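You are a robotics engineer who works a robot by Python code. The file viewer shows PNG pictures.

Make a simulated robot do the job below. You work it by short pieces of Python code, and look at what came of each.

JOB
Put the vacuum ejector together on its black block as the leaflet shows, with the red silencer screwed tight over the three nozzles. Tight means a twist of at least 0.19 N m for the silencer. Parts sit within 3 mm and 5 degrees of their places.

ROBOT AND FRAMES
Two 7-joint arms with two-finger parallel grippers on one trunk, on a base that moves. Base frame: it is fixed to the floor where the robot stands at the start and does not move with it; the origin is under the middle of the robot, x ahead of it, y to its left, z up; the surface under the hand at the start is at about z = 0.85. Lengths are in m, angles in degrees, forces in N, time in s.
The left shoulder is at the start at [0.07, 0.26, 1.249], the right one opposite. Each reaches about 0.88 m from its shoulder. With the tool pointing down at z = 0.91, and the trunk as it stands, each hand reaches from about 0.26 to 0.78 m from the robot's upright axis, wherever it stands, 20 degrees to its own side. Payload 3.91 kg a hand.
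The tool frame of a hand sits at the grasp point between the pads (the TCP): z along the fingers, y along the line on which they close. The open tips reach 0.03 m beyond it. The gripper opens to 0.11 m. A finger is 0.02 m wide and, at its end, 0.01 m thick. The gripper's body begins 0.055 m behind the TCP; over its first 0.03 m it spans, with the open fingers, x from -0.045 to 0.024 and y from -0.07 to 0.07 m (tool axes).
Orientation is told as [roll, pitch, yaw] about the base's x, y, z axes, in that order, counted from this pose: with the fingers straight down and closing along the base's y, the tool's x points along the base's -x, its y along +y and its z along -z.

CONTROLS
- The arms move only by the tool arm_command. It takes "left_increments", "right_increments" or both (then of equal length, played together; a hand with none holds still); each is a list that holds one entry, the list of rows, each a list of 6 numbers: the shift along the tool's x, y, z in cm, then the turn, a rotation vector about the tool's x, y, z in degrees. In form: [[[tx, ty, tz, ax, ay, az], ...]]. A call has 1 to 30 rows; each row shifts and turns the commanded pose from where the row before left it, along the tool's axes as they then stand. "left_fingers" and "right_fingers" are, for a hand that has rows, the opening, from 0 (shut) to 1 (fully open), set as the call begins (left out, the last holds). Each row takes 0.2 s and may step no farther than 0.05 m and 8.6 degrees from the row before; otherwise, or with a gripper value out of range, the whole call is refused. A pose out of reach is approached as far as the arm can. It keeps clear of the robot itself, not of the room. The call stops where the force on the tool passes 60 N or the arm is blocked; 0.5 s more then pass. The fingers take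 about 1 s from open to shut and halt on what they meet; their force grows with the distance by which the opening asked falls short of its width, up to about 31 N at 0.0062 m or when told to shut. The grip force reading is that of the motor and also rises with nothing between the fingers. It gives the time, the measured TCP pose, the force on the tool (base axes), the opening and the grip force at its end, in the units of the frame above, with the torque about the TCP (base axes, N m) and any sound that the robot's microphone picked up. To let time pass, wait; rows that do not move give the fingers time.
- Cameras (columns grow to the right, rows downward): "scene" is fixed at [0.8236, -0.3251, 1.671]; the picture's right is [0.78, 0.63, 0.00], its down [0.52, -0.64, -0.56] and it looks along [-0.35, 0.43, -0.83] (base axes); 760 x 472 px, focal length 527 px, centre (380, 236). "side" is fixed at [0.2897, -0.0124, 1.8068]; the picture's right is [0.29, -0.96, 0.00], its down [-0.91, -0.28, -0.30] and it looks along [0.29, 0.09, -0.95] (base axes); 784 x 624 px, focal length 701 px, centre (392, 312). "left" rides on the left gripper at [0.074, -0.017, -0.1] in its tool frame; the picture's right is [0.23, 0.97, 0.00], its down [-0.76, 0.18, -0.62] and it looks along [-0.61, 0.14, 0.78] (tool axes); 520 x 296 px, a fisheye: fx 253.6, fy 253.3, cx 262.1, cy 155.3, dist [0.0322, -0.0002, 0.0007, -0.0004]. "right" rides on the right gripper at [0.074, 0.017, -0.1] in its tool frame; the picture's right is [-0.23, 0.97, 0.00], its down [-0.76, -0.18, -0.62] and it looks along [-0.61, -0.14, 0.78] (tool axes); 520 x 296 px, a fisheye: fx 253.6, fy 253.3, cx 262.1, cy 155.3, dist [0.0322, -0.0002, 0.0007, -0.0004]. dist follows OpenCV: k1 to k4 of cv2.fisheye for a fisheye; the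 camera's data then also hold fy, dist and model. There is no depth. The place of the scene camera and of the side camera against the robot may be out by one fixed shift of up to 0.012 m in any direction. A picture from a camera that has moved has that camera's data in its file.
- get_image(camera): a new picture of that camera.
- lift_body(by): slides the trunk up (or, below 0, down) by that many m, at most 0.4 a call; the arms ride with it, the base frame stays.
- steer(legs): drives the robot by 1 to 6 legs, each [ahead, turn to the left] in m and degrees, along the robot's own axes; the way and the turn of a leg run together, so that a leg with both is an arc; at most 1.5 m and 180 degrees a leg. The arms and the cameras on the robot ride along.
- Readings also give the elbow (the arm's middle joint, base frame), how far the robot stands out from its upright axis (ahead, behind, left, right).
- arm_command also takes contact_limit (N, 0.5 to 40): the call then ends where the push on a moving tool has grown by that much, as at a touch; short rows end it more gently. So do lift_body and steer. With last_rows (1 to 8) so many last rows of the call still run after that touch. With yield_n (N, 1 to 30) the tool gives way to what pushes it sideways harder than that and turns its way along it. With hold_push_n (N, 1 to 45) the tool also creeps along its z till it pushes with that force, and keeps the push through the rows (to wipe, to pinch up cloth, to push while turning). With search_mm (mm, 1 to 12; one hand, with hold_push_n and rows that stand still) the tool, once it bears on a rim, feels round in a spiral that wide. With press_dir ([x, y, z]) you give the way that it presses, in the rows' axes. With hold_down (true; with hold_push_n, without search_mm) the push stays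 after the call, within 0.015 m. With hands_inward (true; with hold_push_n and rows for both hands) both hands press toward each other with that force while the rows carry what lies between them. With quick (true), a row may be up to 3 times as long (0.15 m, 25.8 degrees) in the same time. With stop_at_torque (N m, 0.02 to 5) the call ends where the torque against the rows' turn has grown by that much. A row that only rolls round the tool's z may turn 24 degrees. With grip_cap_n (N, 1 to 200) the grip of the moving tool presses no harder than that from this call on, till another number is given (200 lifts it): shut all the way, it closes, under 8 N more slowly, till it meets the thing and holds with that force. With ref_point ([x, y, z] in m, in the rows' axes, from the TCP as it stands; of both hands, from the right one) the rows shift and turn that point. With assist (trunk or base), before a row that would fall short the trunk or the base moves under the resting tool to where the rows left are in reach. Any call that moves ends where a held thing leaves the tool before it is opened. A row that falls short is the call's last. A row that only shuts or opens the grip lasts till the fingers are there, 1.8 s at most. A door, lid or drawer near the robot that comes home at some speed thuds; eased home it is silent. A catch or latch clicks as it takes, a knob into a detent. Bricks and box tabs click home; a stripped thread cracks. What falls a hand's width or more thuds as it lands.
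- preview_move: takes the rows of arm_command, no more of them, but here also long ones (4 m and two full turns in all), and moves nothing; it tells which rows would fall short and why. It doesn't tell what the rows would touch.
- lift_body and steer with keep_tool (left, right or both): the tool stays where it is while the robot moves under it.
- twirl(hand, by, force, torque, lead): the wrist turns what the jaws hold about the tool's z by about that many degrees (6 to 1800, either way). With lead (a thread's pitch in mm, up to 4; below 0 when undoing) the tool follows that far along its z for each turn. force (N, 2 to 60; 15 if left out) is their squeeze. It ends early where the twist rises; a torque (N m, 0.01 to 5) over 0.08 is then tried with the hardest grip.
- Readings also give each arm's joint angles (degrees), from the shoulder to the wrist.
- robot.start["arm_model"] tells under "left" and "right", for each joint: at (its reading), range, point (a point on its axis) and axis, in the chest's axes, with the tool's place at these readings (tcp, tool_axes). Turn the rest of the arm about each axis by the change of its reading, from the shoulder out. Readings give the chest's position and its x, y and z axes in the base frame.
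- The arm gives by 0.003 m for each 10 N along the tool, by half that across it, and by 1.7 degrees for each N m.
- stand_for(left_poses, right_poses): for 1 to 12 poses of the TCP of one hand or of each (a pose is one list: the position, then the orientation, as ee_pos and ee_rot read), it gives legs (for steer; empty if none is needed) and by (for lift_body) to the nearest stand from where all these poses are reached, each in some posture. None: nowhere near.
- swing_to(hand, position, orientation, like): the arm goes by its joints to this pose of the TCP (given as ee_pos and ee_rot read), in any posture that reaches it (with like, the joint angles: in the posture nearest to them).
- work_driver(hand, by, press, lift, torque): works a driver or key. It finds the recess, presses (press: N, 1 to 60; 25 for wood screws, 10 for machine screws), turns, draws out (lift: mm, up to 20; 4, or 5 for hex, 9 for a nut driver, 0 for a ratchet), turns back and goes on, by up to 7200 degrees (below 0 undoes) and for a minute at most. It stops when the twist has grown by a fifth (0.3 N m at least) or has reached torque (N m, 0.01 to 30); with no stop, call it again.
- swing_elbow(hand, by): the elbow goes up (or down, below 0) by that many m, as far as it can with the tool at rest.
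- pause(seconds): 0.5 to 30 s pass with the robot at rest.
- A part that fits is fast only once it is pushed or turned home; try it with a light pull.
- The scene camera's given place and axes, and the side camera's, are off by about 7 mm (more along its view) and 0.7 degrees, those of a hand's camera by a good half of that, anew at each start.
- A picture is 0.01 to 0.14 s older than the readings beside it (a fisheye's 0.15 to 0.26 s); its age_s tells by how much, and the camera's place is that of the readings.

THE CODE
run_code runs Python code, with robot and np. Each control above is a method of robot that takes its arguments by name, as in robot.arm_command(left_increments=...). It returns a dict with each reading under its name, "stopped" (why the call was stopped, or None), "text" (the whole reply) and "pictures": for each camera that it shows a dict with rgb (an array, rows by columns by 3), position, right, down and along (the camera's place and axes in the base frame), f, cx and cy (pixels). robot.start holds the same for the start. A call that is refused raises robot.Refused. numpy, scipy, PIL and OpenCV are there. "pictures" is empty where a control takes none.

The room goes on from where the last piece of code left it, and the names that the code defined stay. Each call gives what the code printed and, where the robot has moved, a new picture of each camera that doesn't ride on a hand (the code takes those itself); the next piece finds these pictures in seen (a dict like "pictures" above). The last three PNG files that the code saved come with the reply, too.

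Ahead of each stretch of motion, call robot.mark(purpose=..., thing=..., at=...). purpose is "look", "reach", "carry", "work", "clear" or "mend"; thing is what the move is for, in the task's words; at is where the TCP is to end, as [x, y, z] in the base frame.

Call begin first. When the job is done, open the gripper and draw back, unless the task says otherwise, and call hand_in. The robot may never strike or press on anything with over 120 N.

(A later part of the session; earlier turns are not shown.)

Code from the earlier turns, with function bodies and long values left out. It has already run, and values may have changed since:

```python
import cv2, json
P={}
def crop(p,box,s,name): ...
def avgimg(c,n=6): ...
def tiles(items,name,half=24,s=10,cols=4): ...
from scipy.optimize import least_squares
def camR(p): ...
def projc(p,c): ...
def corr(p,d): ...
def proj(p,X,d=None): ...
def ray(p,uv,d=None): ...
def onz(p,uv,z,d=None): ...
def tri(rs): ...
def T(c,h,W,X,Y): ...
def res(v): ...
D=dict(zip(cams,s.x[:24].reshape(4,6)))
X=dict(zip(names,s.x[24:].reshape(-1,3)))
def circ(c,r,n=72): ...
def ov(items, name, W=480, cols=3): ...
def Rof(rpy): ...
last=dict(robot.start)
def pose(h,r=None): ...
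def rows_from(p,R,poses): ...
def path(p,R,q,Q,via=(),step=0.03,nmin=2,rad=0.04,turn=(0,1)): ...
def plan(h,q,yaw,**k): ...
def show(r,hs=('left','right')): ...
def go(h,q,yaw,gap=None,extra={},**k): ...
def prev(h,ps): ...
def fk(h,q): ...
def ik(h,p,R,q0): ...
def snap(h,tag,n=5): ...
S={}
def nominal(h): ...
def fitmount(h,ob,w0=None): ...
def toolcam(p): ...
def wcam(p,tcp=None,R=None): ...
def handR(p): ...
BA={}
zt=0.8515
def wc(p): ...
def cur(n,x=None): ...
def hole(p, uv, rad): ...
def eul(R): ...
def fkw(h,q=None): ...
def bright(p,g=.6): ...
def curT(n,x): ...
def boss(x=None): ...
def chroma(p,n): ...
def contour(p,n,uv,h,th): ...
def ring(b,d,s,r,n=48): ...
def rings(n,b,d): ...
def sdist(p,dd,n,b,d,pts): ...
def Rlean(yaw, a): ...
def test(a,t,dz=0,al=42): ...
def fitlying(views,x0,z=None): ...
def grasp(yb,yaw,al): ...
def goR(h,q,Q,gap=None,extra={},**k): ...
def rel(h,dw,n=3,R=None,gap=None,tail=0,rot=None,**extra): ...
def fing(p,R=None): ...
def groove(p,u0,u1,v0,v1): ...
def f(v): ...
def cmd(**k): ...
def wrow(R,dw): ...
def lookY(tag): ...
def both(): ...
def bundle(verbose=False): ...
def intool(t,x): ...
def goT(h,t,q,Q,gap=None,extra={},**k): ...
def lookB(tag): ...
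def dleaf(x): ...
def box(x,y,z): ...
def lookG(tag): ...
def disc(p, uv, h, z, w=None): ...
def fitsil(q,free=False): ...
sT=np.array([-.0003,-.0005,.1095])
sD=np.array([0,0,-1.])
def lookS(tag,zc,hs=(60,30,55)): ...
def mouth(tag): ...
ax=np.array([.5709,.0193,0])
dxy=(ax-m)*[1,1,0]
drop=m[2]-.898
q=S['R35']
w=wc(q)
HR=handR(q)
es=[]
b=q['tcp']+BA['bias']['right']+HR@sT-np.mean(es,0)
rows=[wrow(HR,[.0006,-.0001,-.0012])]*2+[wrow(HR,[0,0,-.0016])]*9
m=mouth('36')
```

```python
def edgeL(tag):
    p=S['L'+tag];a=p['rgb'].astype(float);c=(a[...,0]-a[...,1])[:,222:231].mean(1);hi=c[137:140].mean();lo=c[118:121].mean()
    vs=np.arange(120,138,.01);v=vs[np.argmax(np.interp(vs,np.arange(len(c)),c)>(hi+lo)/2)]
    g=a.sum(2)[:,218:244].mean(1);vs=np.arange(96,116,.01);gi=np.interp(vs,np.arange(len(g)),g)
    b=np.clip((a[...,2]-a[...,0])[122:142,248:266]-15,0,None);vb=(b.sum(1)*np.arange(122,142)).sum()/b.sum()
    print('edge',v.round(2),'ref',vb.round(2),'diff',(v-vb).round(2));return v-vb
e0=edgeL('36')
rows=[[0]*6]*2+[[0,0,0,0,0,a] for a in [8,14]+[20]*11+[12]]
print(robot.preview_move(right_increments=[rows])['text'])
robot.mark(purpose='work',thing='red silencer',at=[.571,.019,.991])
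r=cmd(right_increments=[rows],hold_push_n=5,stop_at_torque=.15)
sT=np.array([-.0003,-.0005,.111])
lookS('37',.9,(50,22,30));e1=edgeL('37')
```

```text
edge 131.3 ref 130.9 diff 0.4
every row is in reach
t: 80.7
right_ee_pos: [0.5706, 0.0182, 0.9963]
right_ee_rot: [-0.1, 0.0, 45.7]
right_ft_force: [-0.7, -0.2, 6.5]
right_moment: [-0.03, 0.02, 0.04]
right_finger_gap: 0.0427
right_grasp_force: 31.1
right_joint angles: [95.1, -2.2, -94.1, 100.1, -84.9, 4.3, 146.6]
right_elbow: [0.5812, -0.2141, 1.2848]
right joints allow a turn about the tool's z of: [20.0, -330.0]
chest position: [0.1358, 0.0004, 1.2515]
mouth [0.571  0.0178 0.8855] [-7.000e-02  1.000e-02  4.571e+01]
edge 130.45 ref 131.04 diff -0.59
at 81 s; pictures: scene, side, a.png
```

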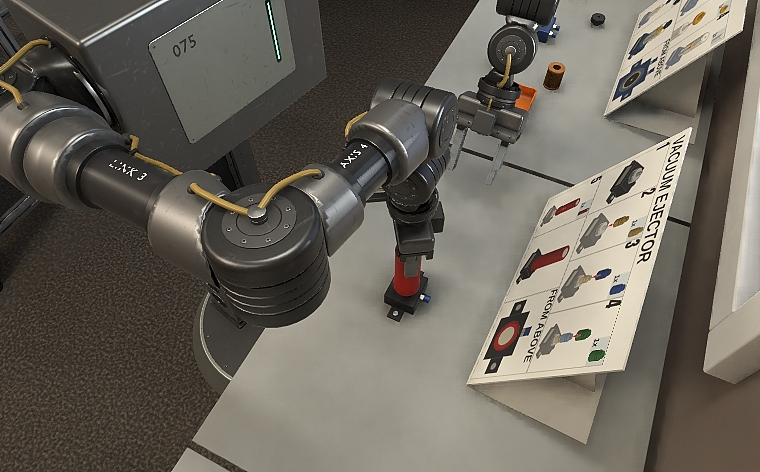

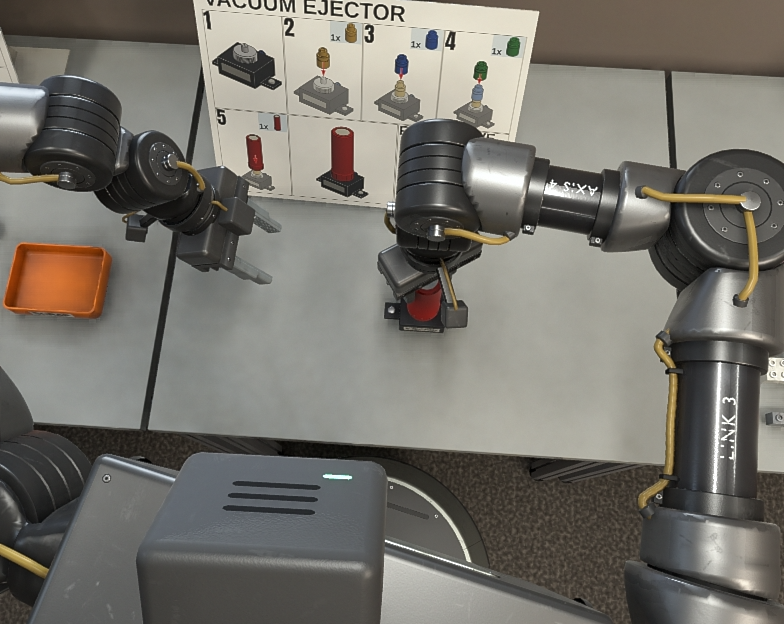

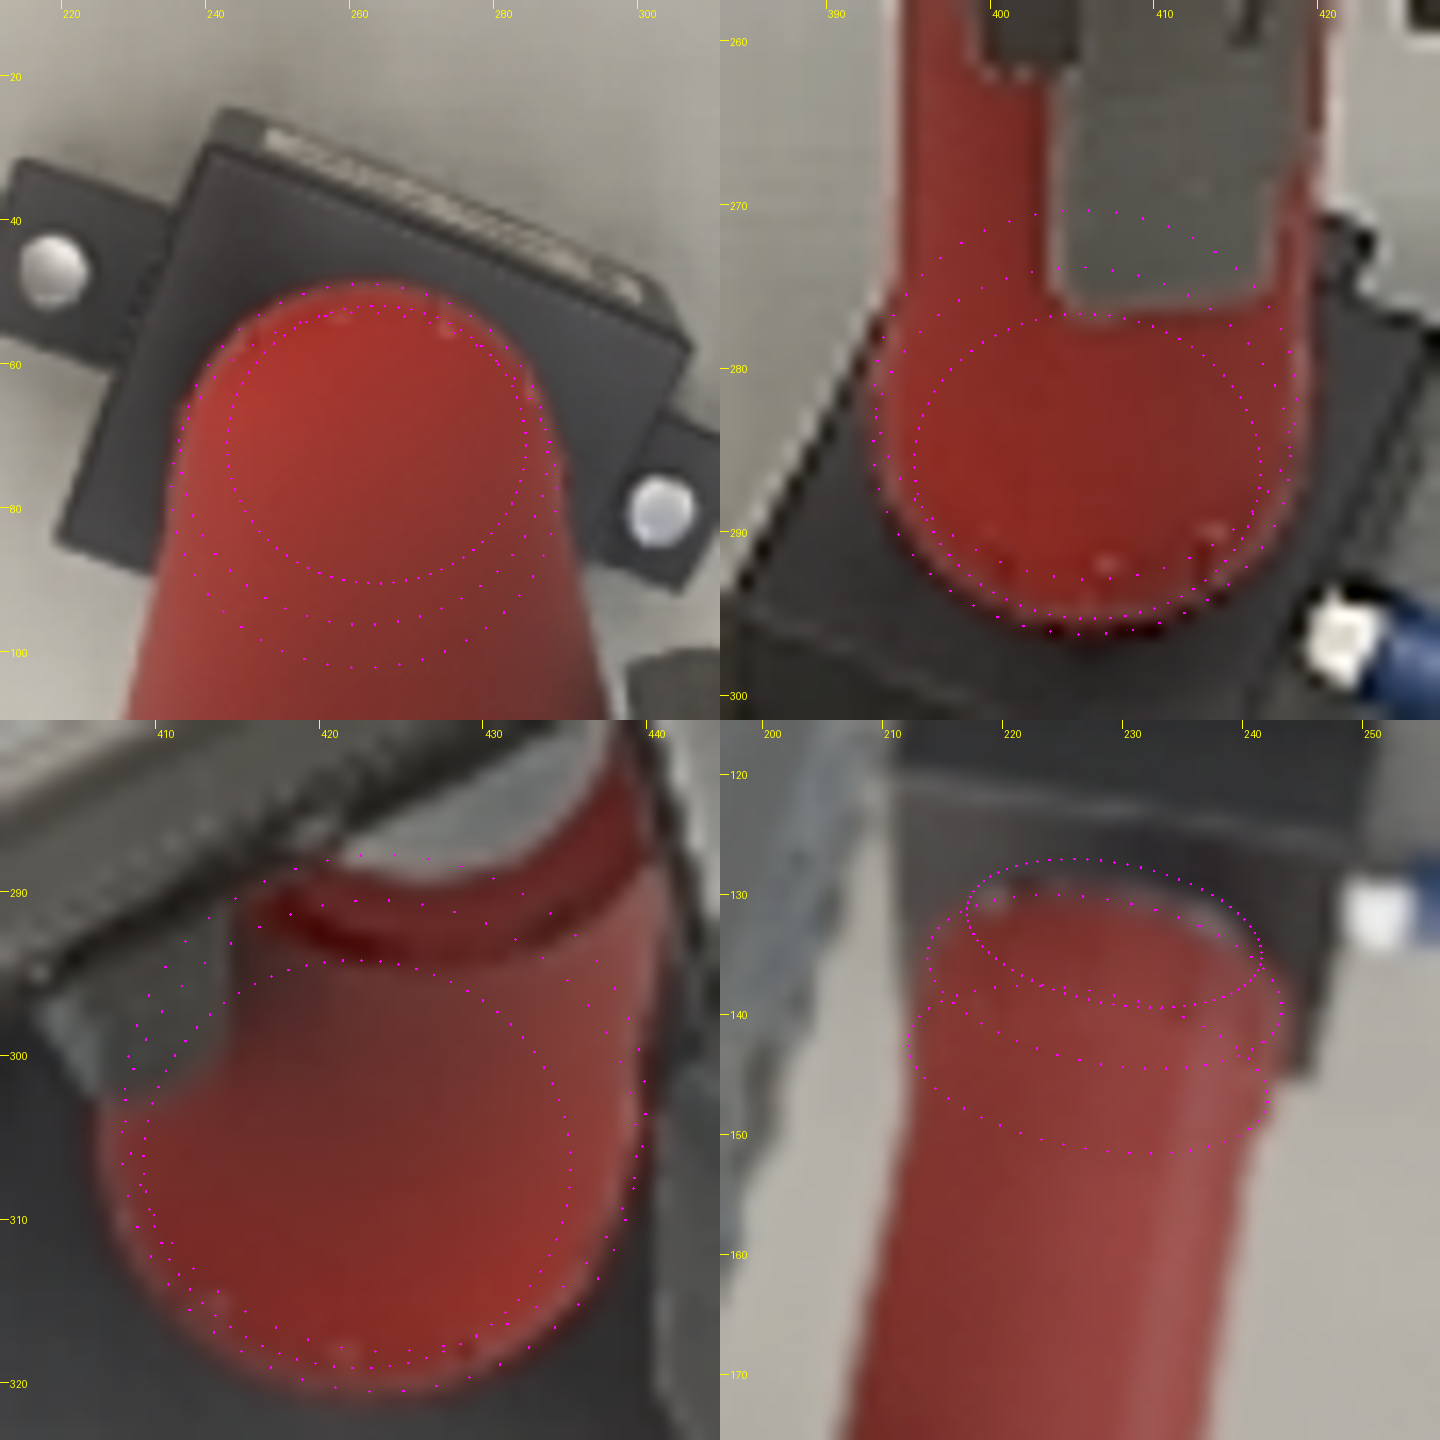

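```python
robot.mark(purpose='work',thing='red silencer',at=[.571,.019,.991])
r=robot.twirl(hand='right',by=1440,force=22,torque=0.27,lead=2.0);last.update({a:b for a,b in r.items() if a!='pictures'});print(r['text'])
lookS('38',.9,(50,22,30));e2=edgeL('38')
```

```text
t: 136.6
left_ee_pos: [0.5497, 0.2338, 1.0004]
left_ee_rot: [-0.1, -28.0, -79.8]
left_ft_force: [-0.2, -0.1, 0.3]
left_mean force: [-0.2, -0.11, 0.1]
left_moment: [-0.03, 0.0, -0.01]
left_finger_gap: 0.0596
left_grasp_force: 0.0
left_joint angles: [110.8, 55.1, -124.8, 131.8, -41.5, 1.2, 82.5]
left_elbow: [0.4365, 0.5553, 1.321]
right_ee_pos: [0.5705, 0.0187, 0.9905]
right_ee_rot: [-0.2, 0.1, -167.0]
right_ft_force: [0.8, 0.3, -0.4]
right_mean force: [-0.44, 0.16, 0.08]
right_moment: [0.01, 0.02, 0.05]
right_finger_gap: 0.0649
right_grasp_force: 0.1
right_joint angles: [101.4, -3.1, -104.2, 102.0, -73.1, 8.0, 1.9]
right_elbow: [0.577, -0.2098, 1.3201]
trunk travel left (down, up): [-0.762, 0.178]
robot x, y, heading: [0.1356, -0.0008, 0.2]
stands out: [0.534, 0.284, 0.633, 0.323]
chest position: [0.1372, 0.0001, 1.2526]
chest axes: [[1.0, 0.0, -0.0001], [0.0, 1.0, -0.0001], [0.0001, 0.0001, 1.0]]
fingers rolled: 1171.0
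strokes: 9
stopped: the twist at the wrist rose to the torque asked for
mouth [0.5699 0.0193 0.8797] [-1.5000e-01  6.0000e-02 -1.6696e+02]
edge 127.92 ref 131.43 diff -3.51
at 137 s; pictures: scene, side, a.png
```

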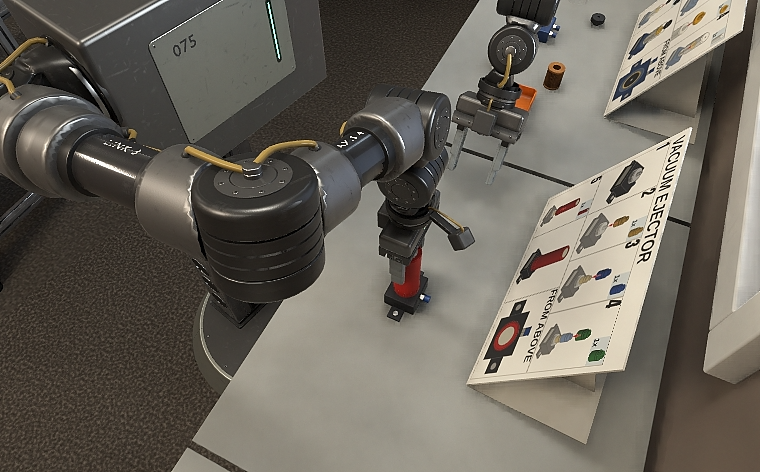

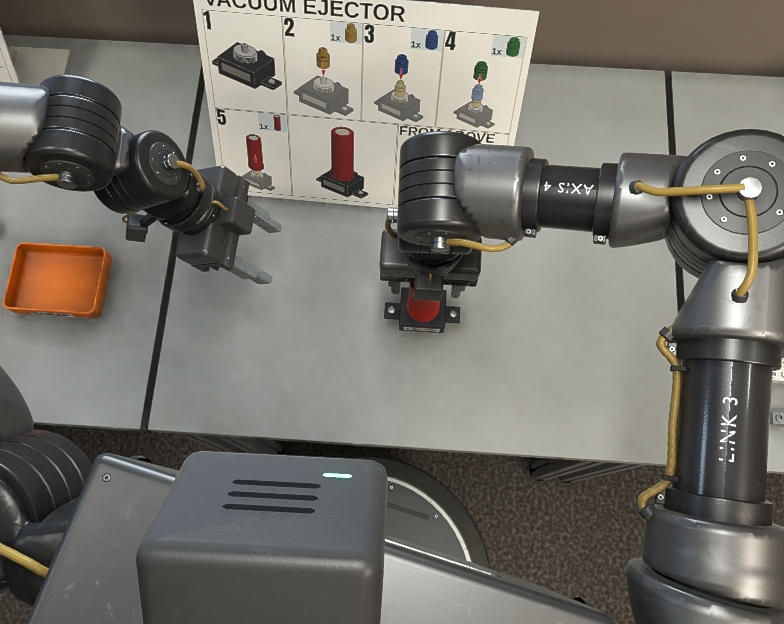

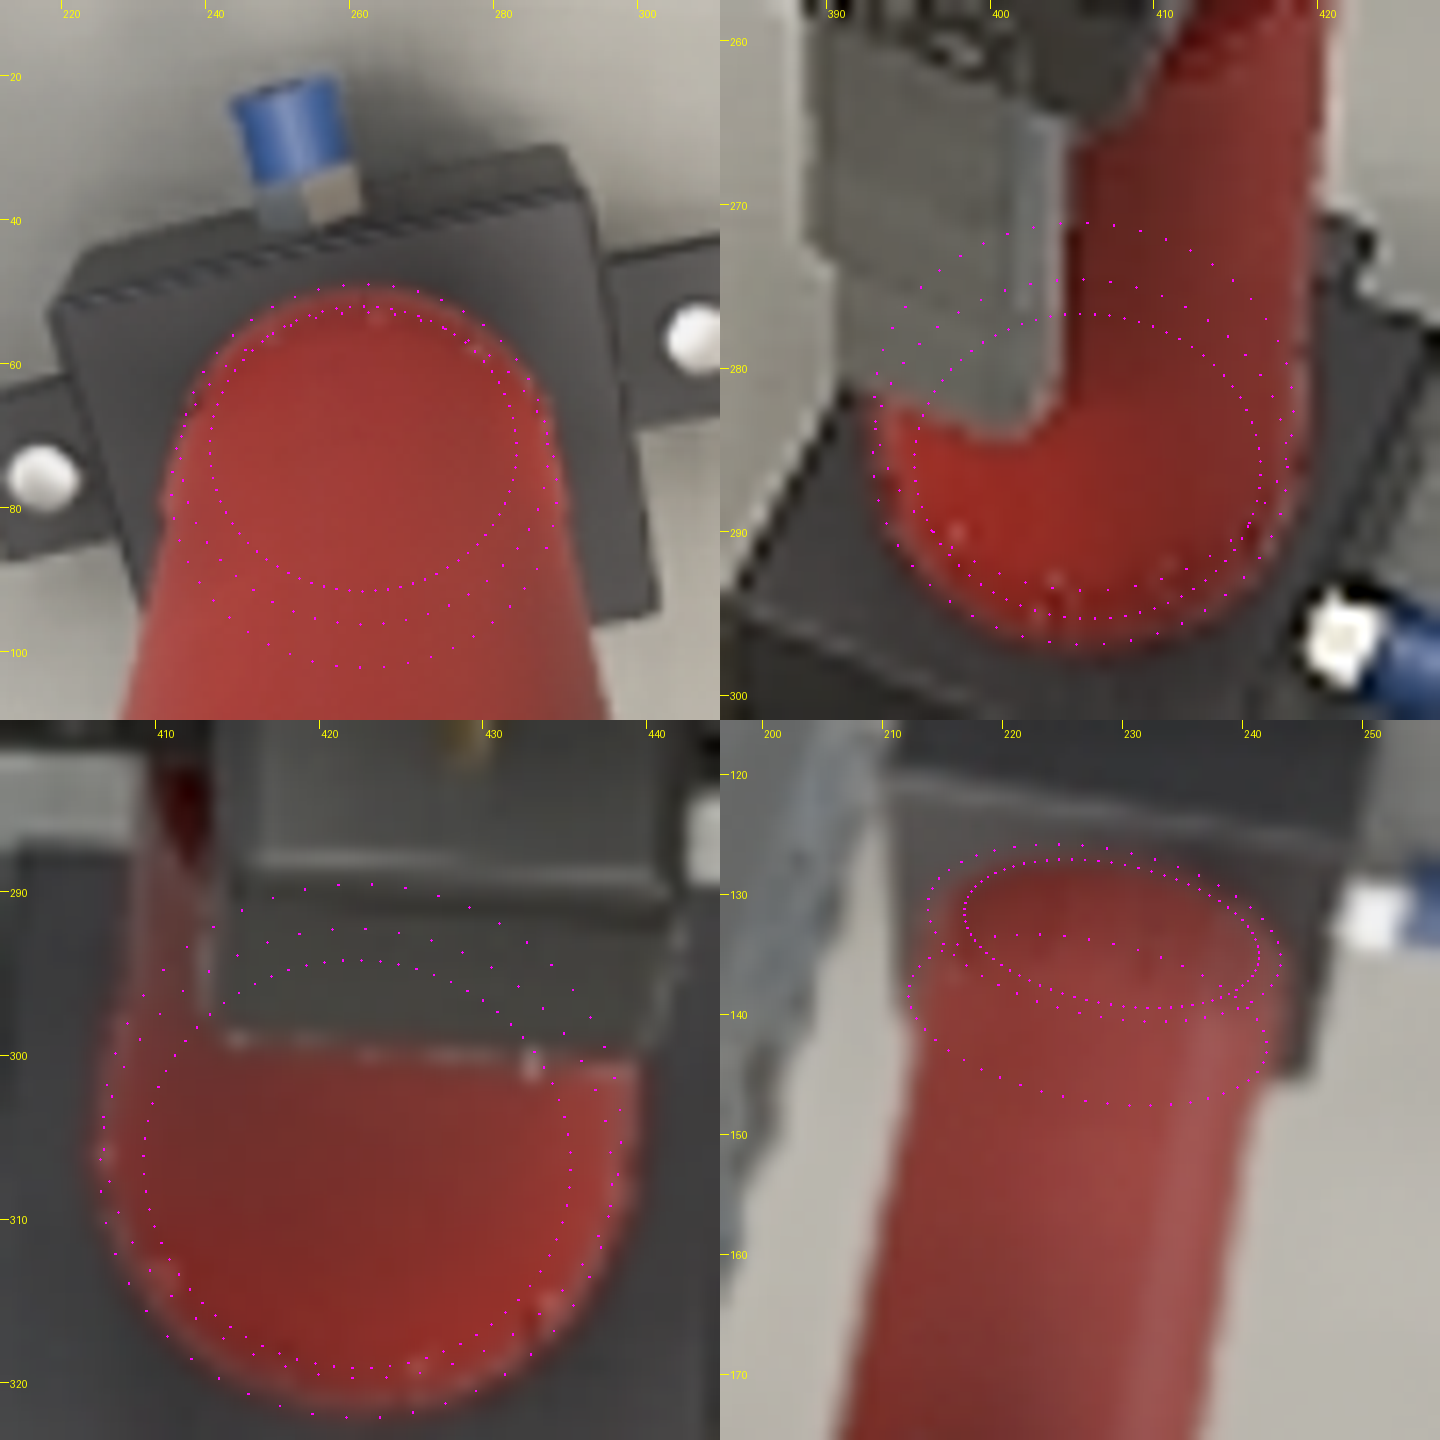

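```python
p0,R=pose('right');end=[.54,-.14,1.09]
rows=rows_from(p0,R,path(p0,R,end,R,via=[p0+[0,0,.085]],step=.035,rad=.03))
t=robot.preview_move(right_increments=[rows])['text'];print(t);assert t.startswith('every')
robot.mark(purpose='clear',thing='red silencer',at=end)
r=cmd(right_increments=[rows],right_fingers=.8)
sc=snap('scene','sc39');sd=snap('side','sd39');p=snap('left','L39')
def white(p,uv,h):
    u,v=int(uv[0]),int(uv[1]);c=cv2.resize(p['rgb'][v-h:v+h,u-h:u+h,1].astype(float),None,fx=6,fy=6,interpolation=cv2.INTER_CUBIC)
    n,lab=cv2.connectedComponents((c>c[6*h,6*h]*.68).astype(np.uint8));yy,xx=np.nonzero(lab==lab[6*h,6*h]);return np.array([xx.mean()+.5,yy.mean()+.5])/6-.5+[u-h,v-h]
g=np.array([.5707,.0195,.99])
top=tri([ray(a,white(a,proj(a,g,D[c])[0],20),D[c]) for a,c in((sc,'scene'),(sd,'side'))])
top0=tri([ray(a,white(a,proj(a,X['sil'],D[c])[0],20),D[c]) for a,c in((P['scene'],'scene'),(P['side'],'side'))])
print('top',top.round(4),'off axis mm',((top-X['pin'])[:2]*1000).round(1),'raised over table by',round((top[2]-top0[2])*1000,1),'block height',round((np.mean([X[n][2] for n in('cFL','cFR','cNL','cNR')])-zt)*1000,1))
tiles([(sc,(408,280),48),(sd,(424,298),48),(bright(p),(226,145),48)],'a.png',half=26,s=10,cols=3)
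```

```text
every row is in reach
t: 139.0
right_ee_pos: [0.5403, -0.1401, 1.0911]
right_ee_rot: [-0.2, 0.2, -167.0]
right_ft_force: [0.0, 0.5, 0.4]
right_moment: [0.0, 0.02, 0.01]
right_finger_gap: 0.0878
right_grasp_force: 0.0
right_joint angles: [118.7, 21.6, -104.8, 129.1, -70.0, 18.1, 4.2]
right_elbow: [0.5295, -0.3711, 1.4201]
right joints allow a turn about the tool's z of: [160.0, -170.0]
chest position: [0.1372, -0.0001, 1.2526]
top [0.5706 0.0192 0.9916] off axis mm [-0.1 -0.2] raised over table by 29.8 block height 27.4
at 139 s; pictures: scene, side, a.png
```

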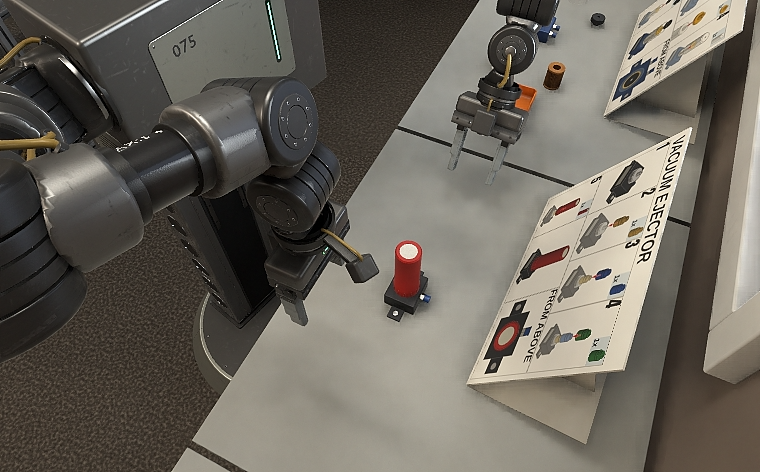

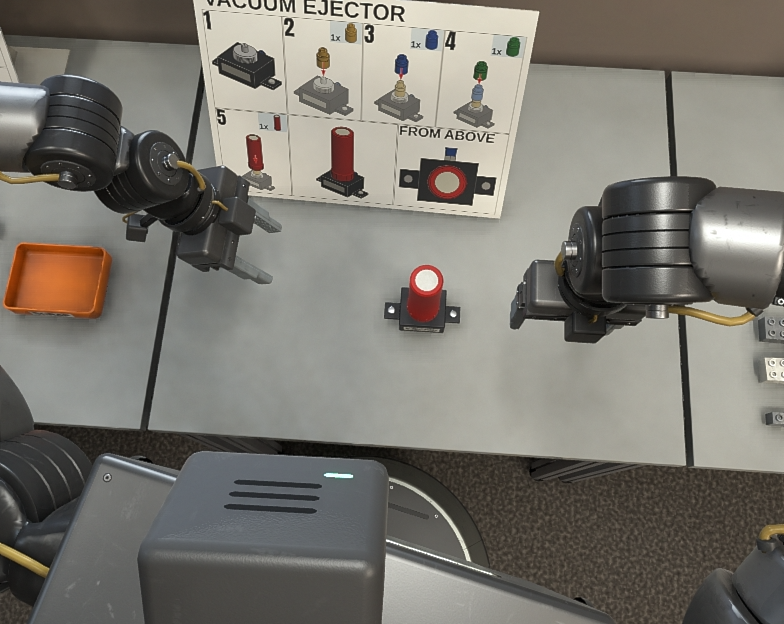

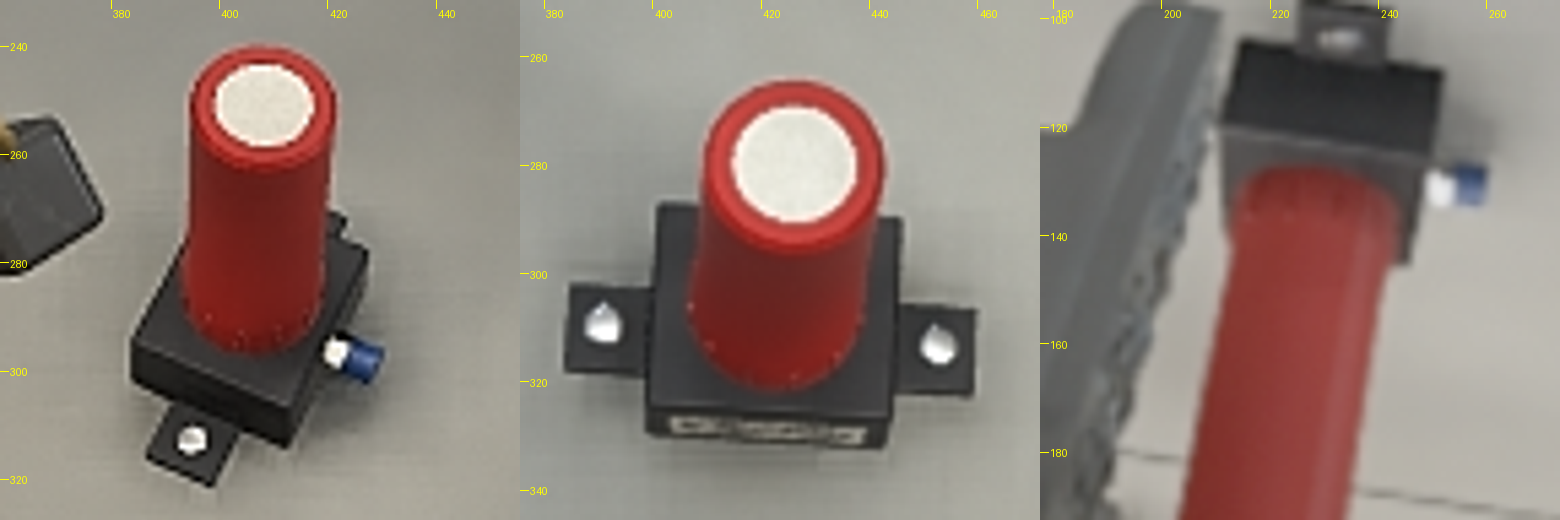

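Request:
hand_in()

```text
Handed in.
```

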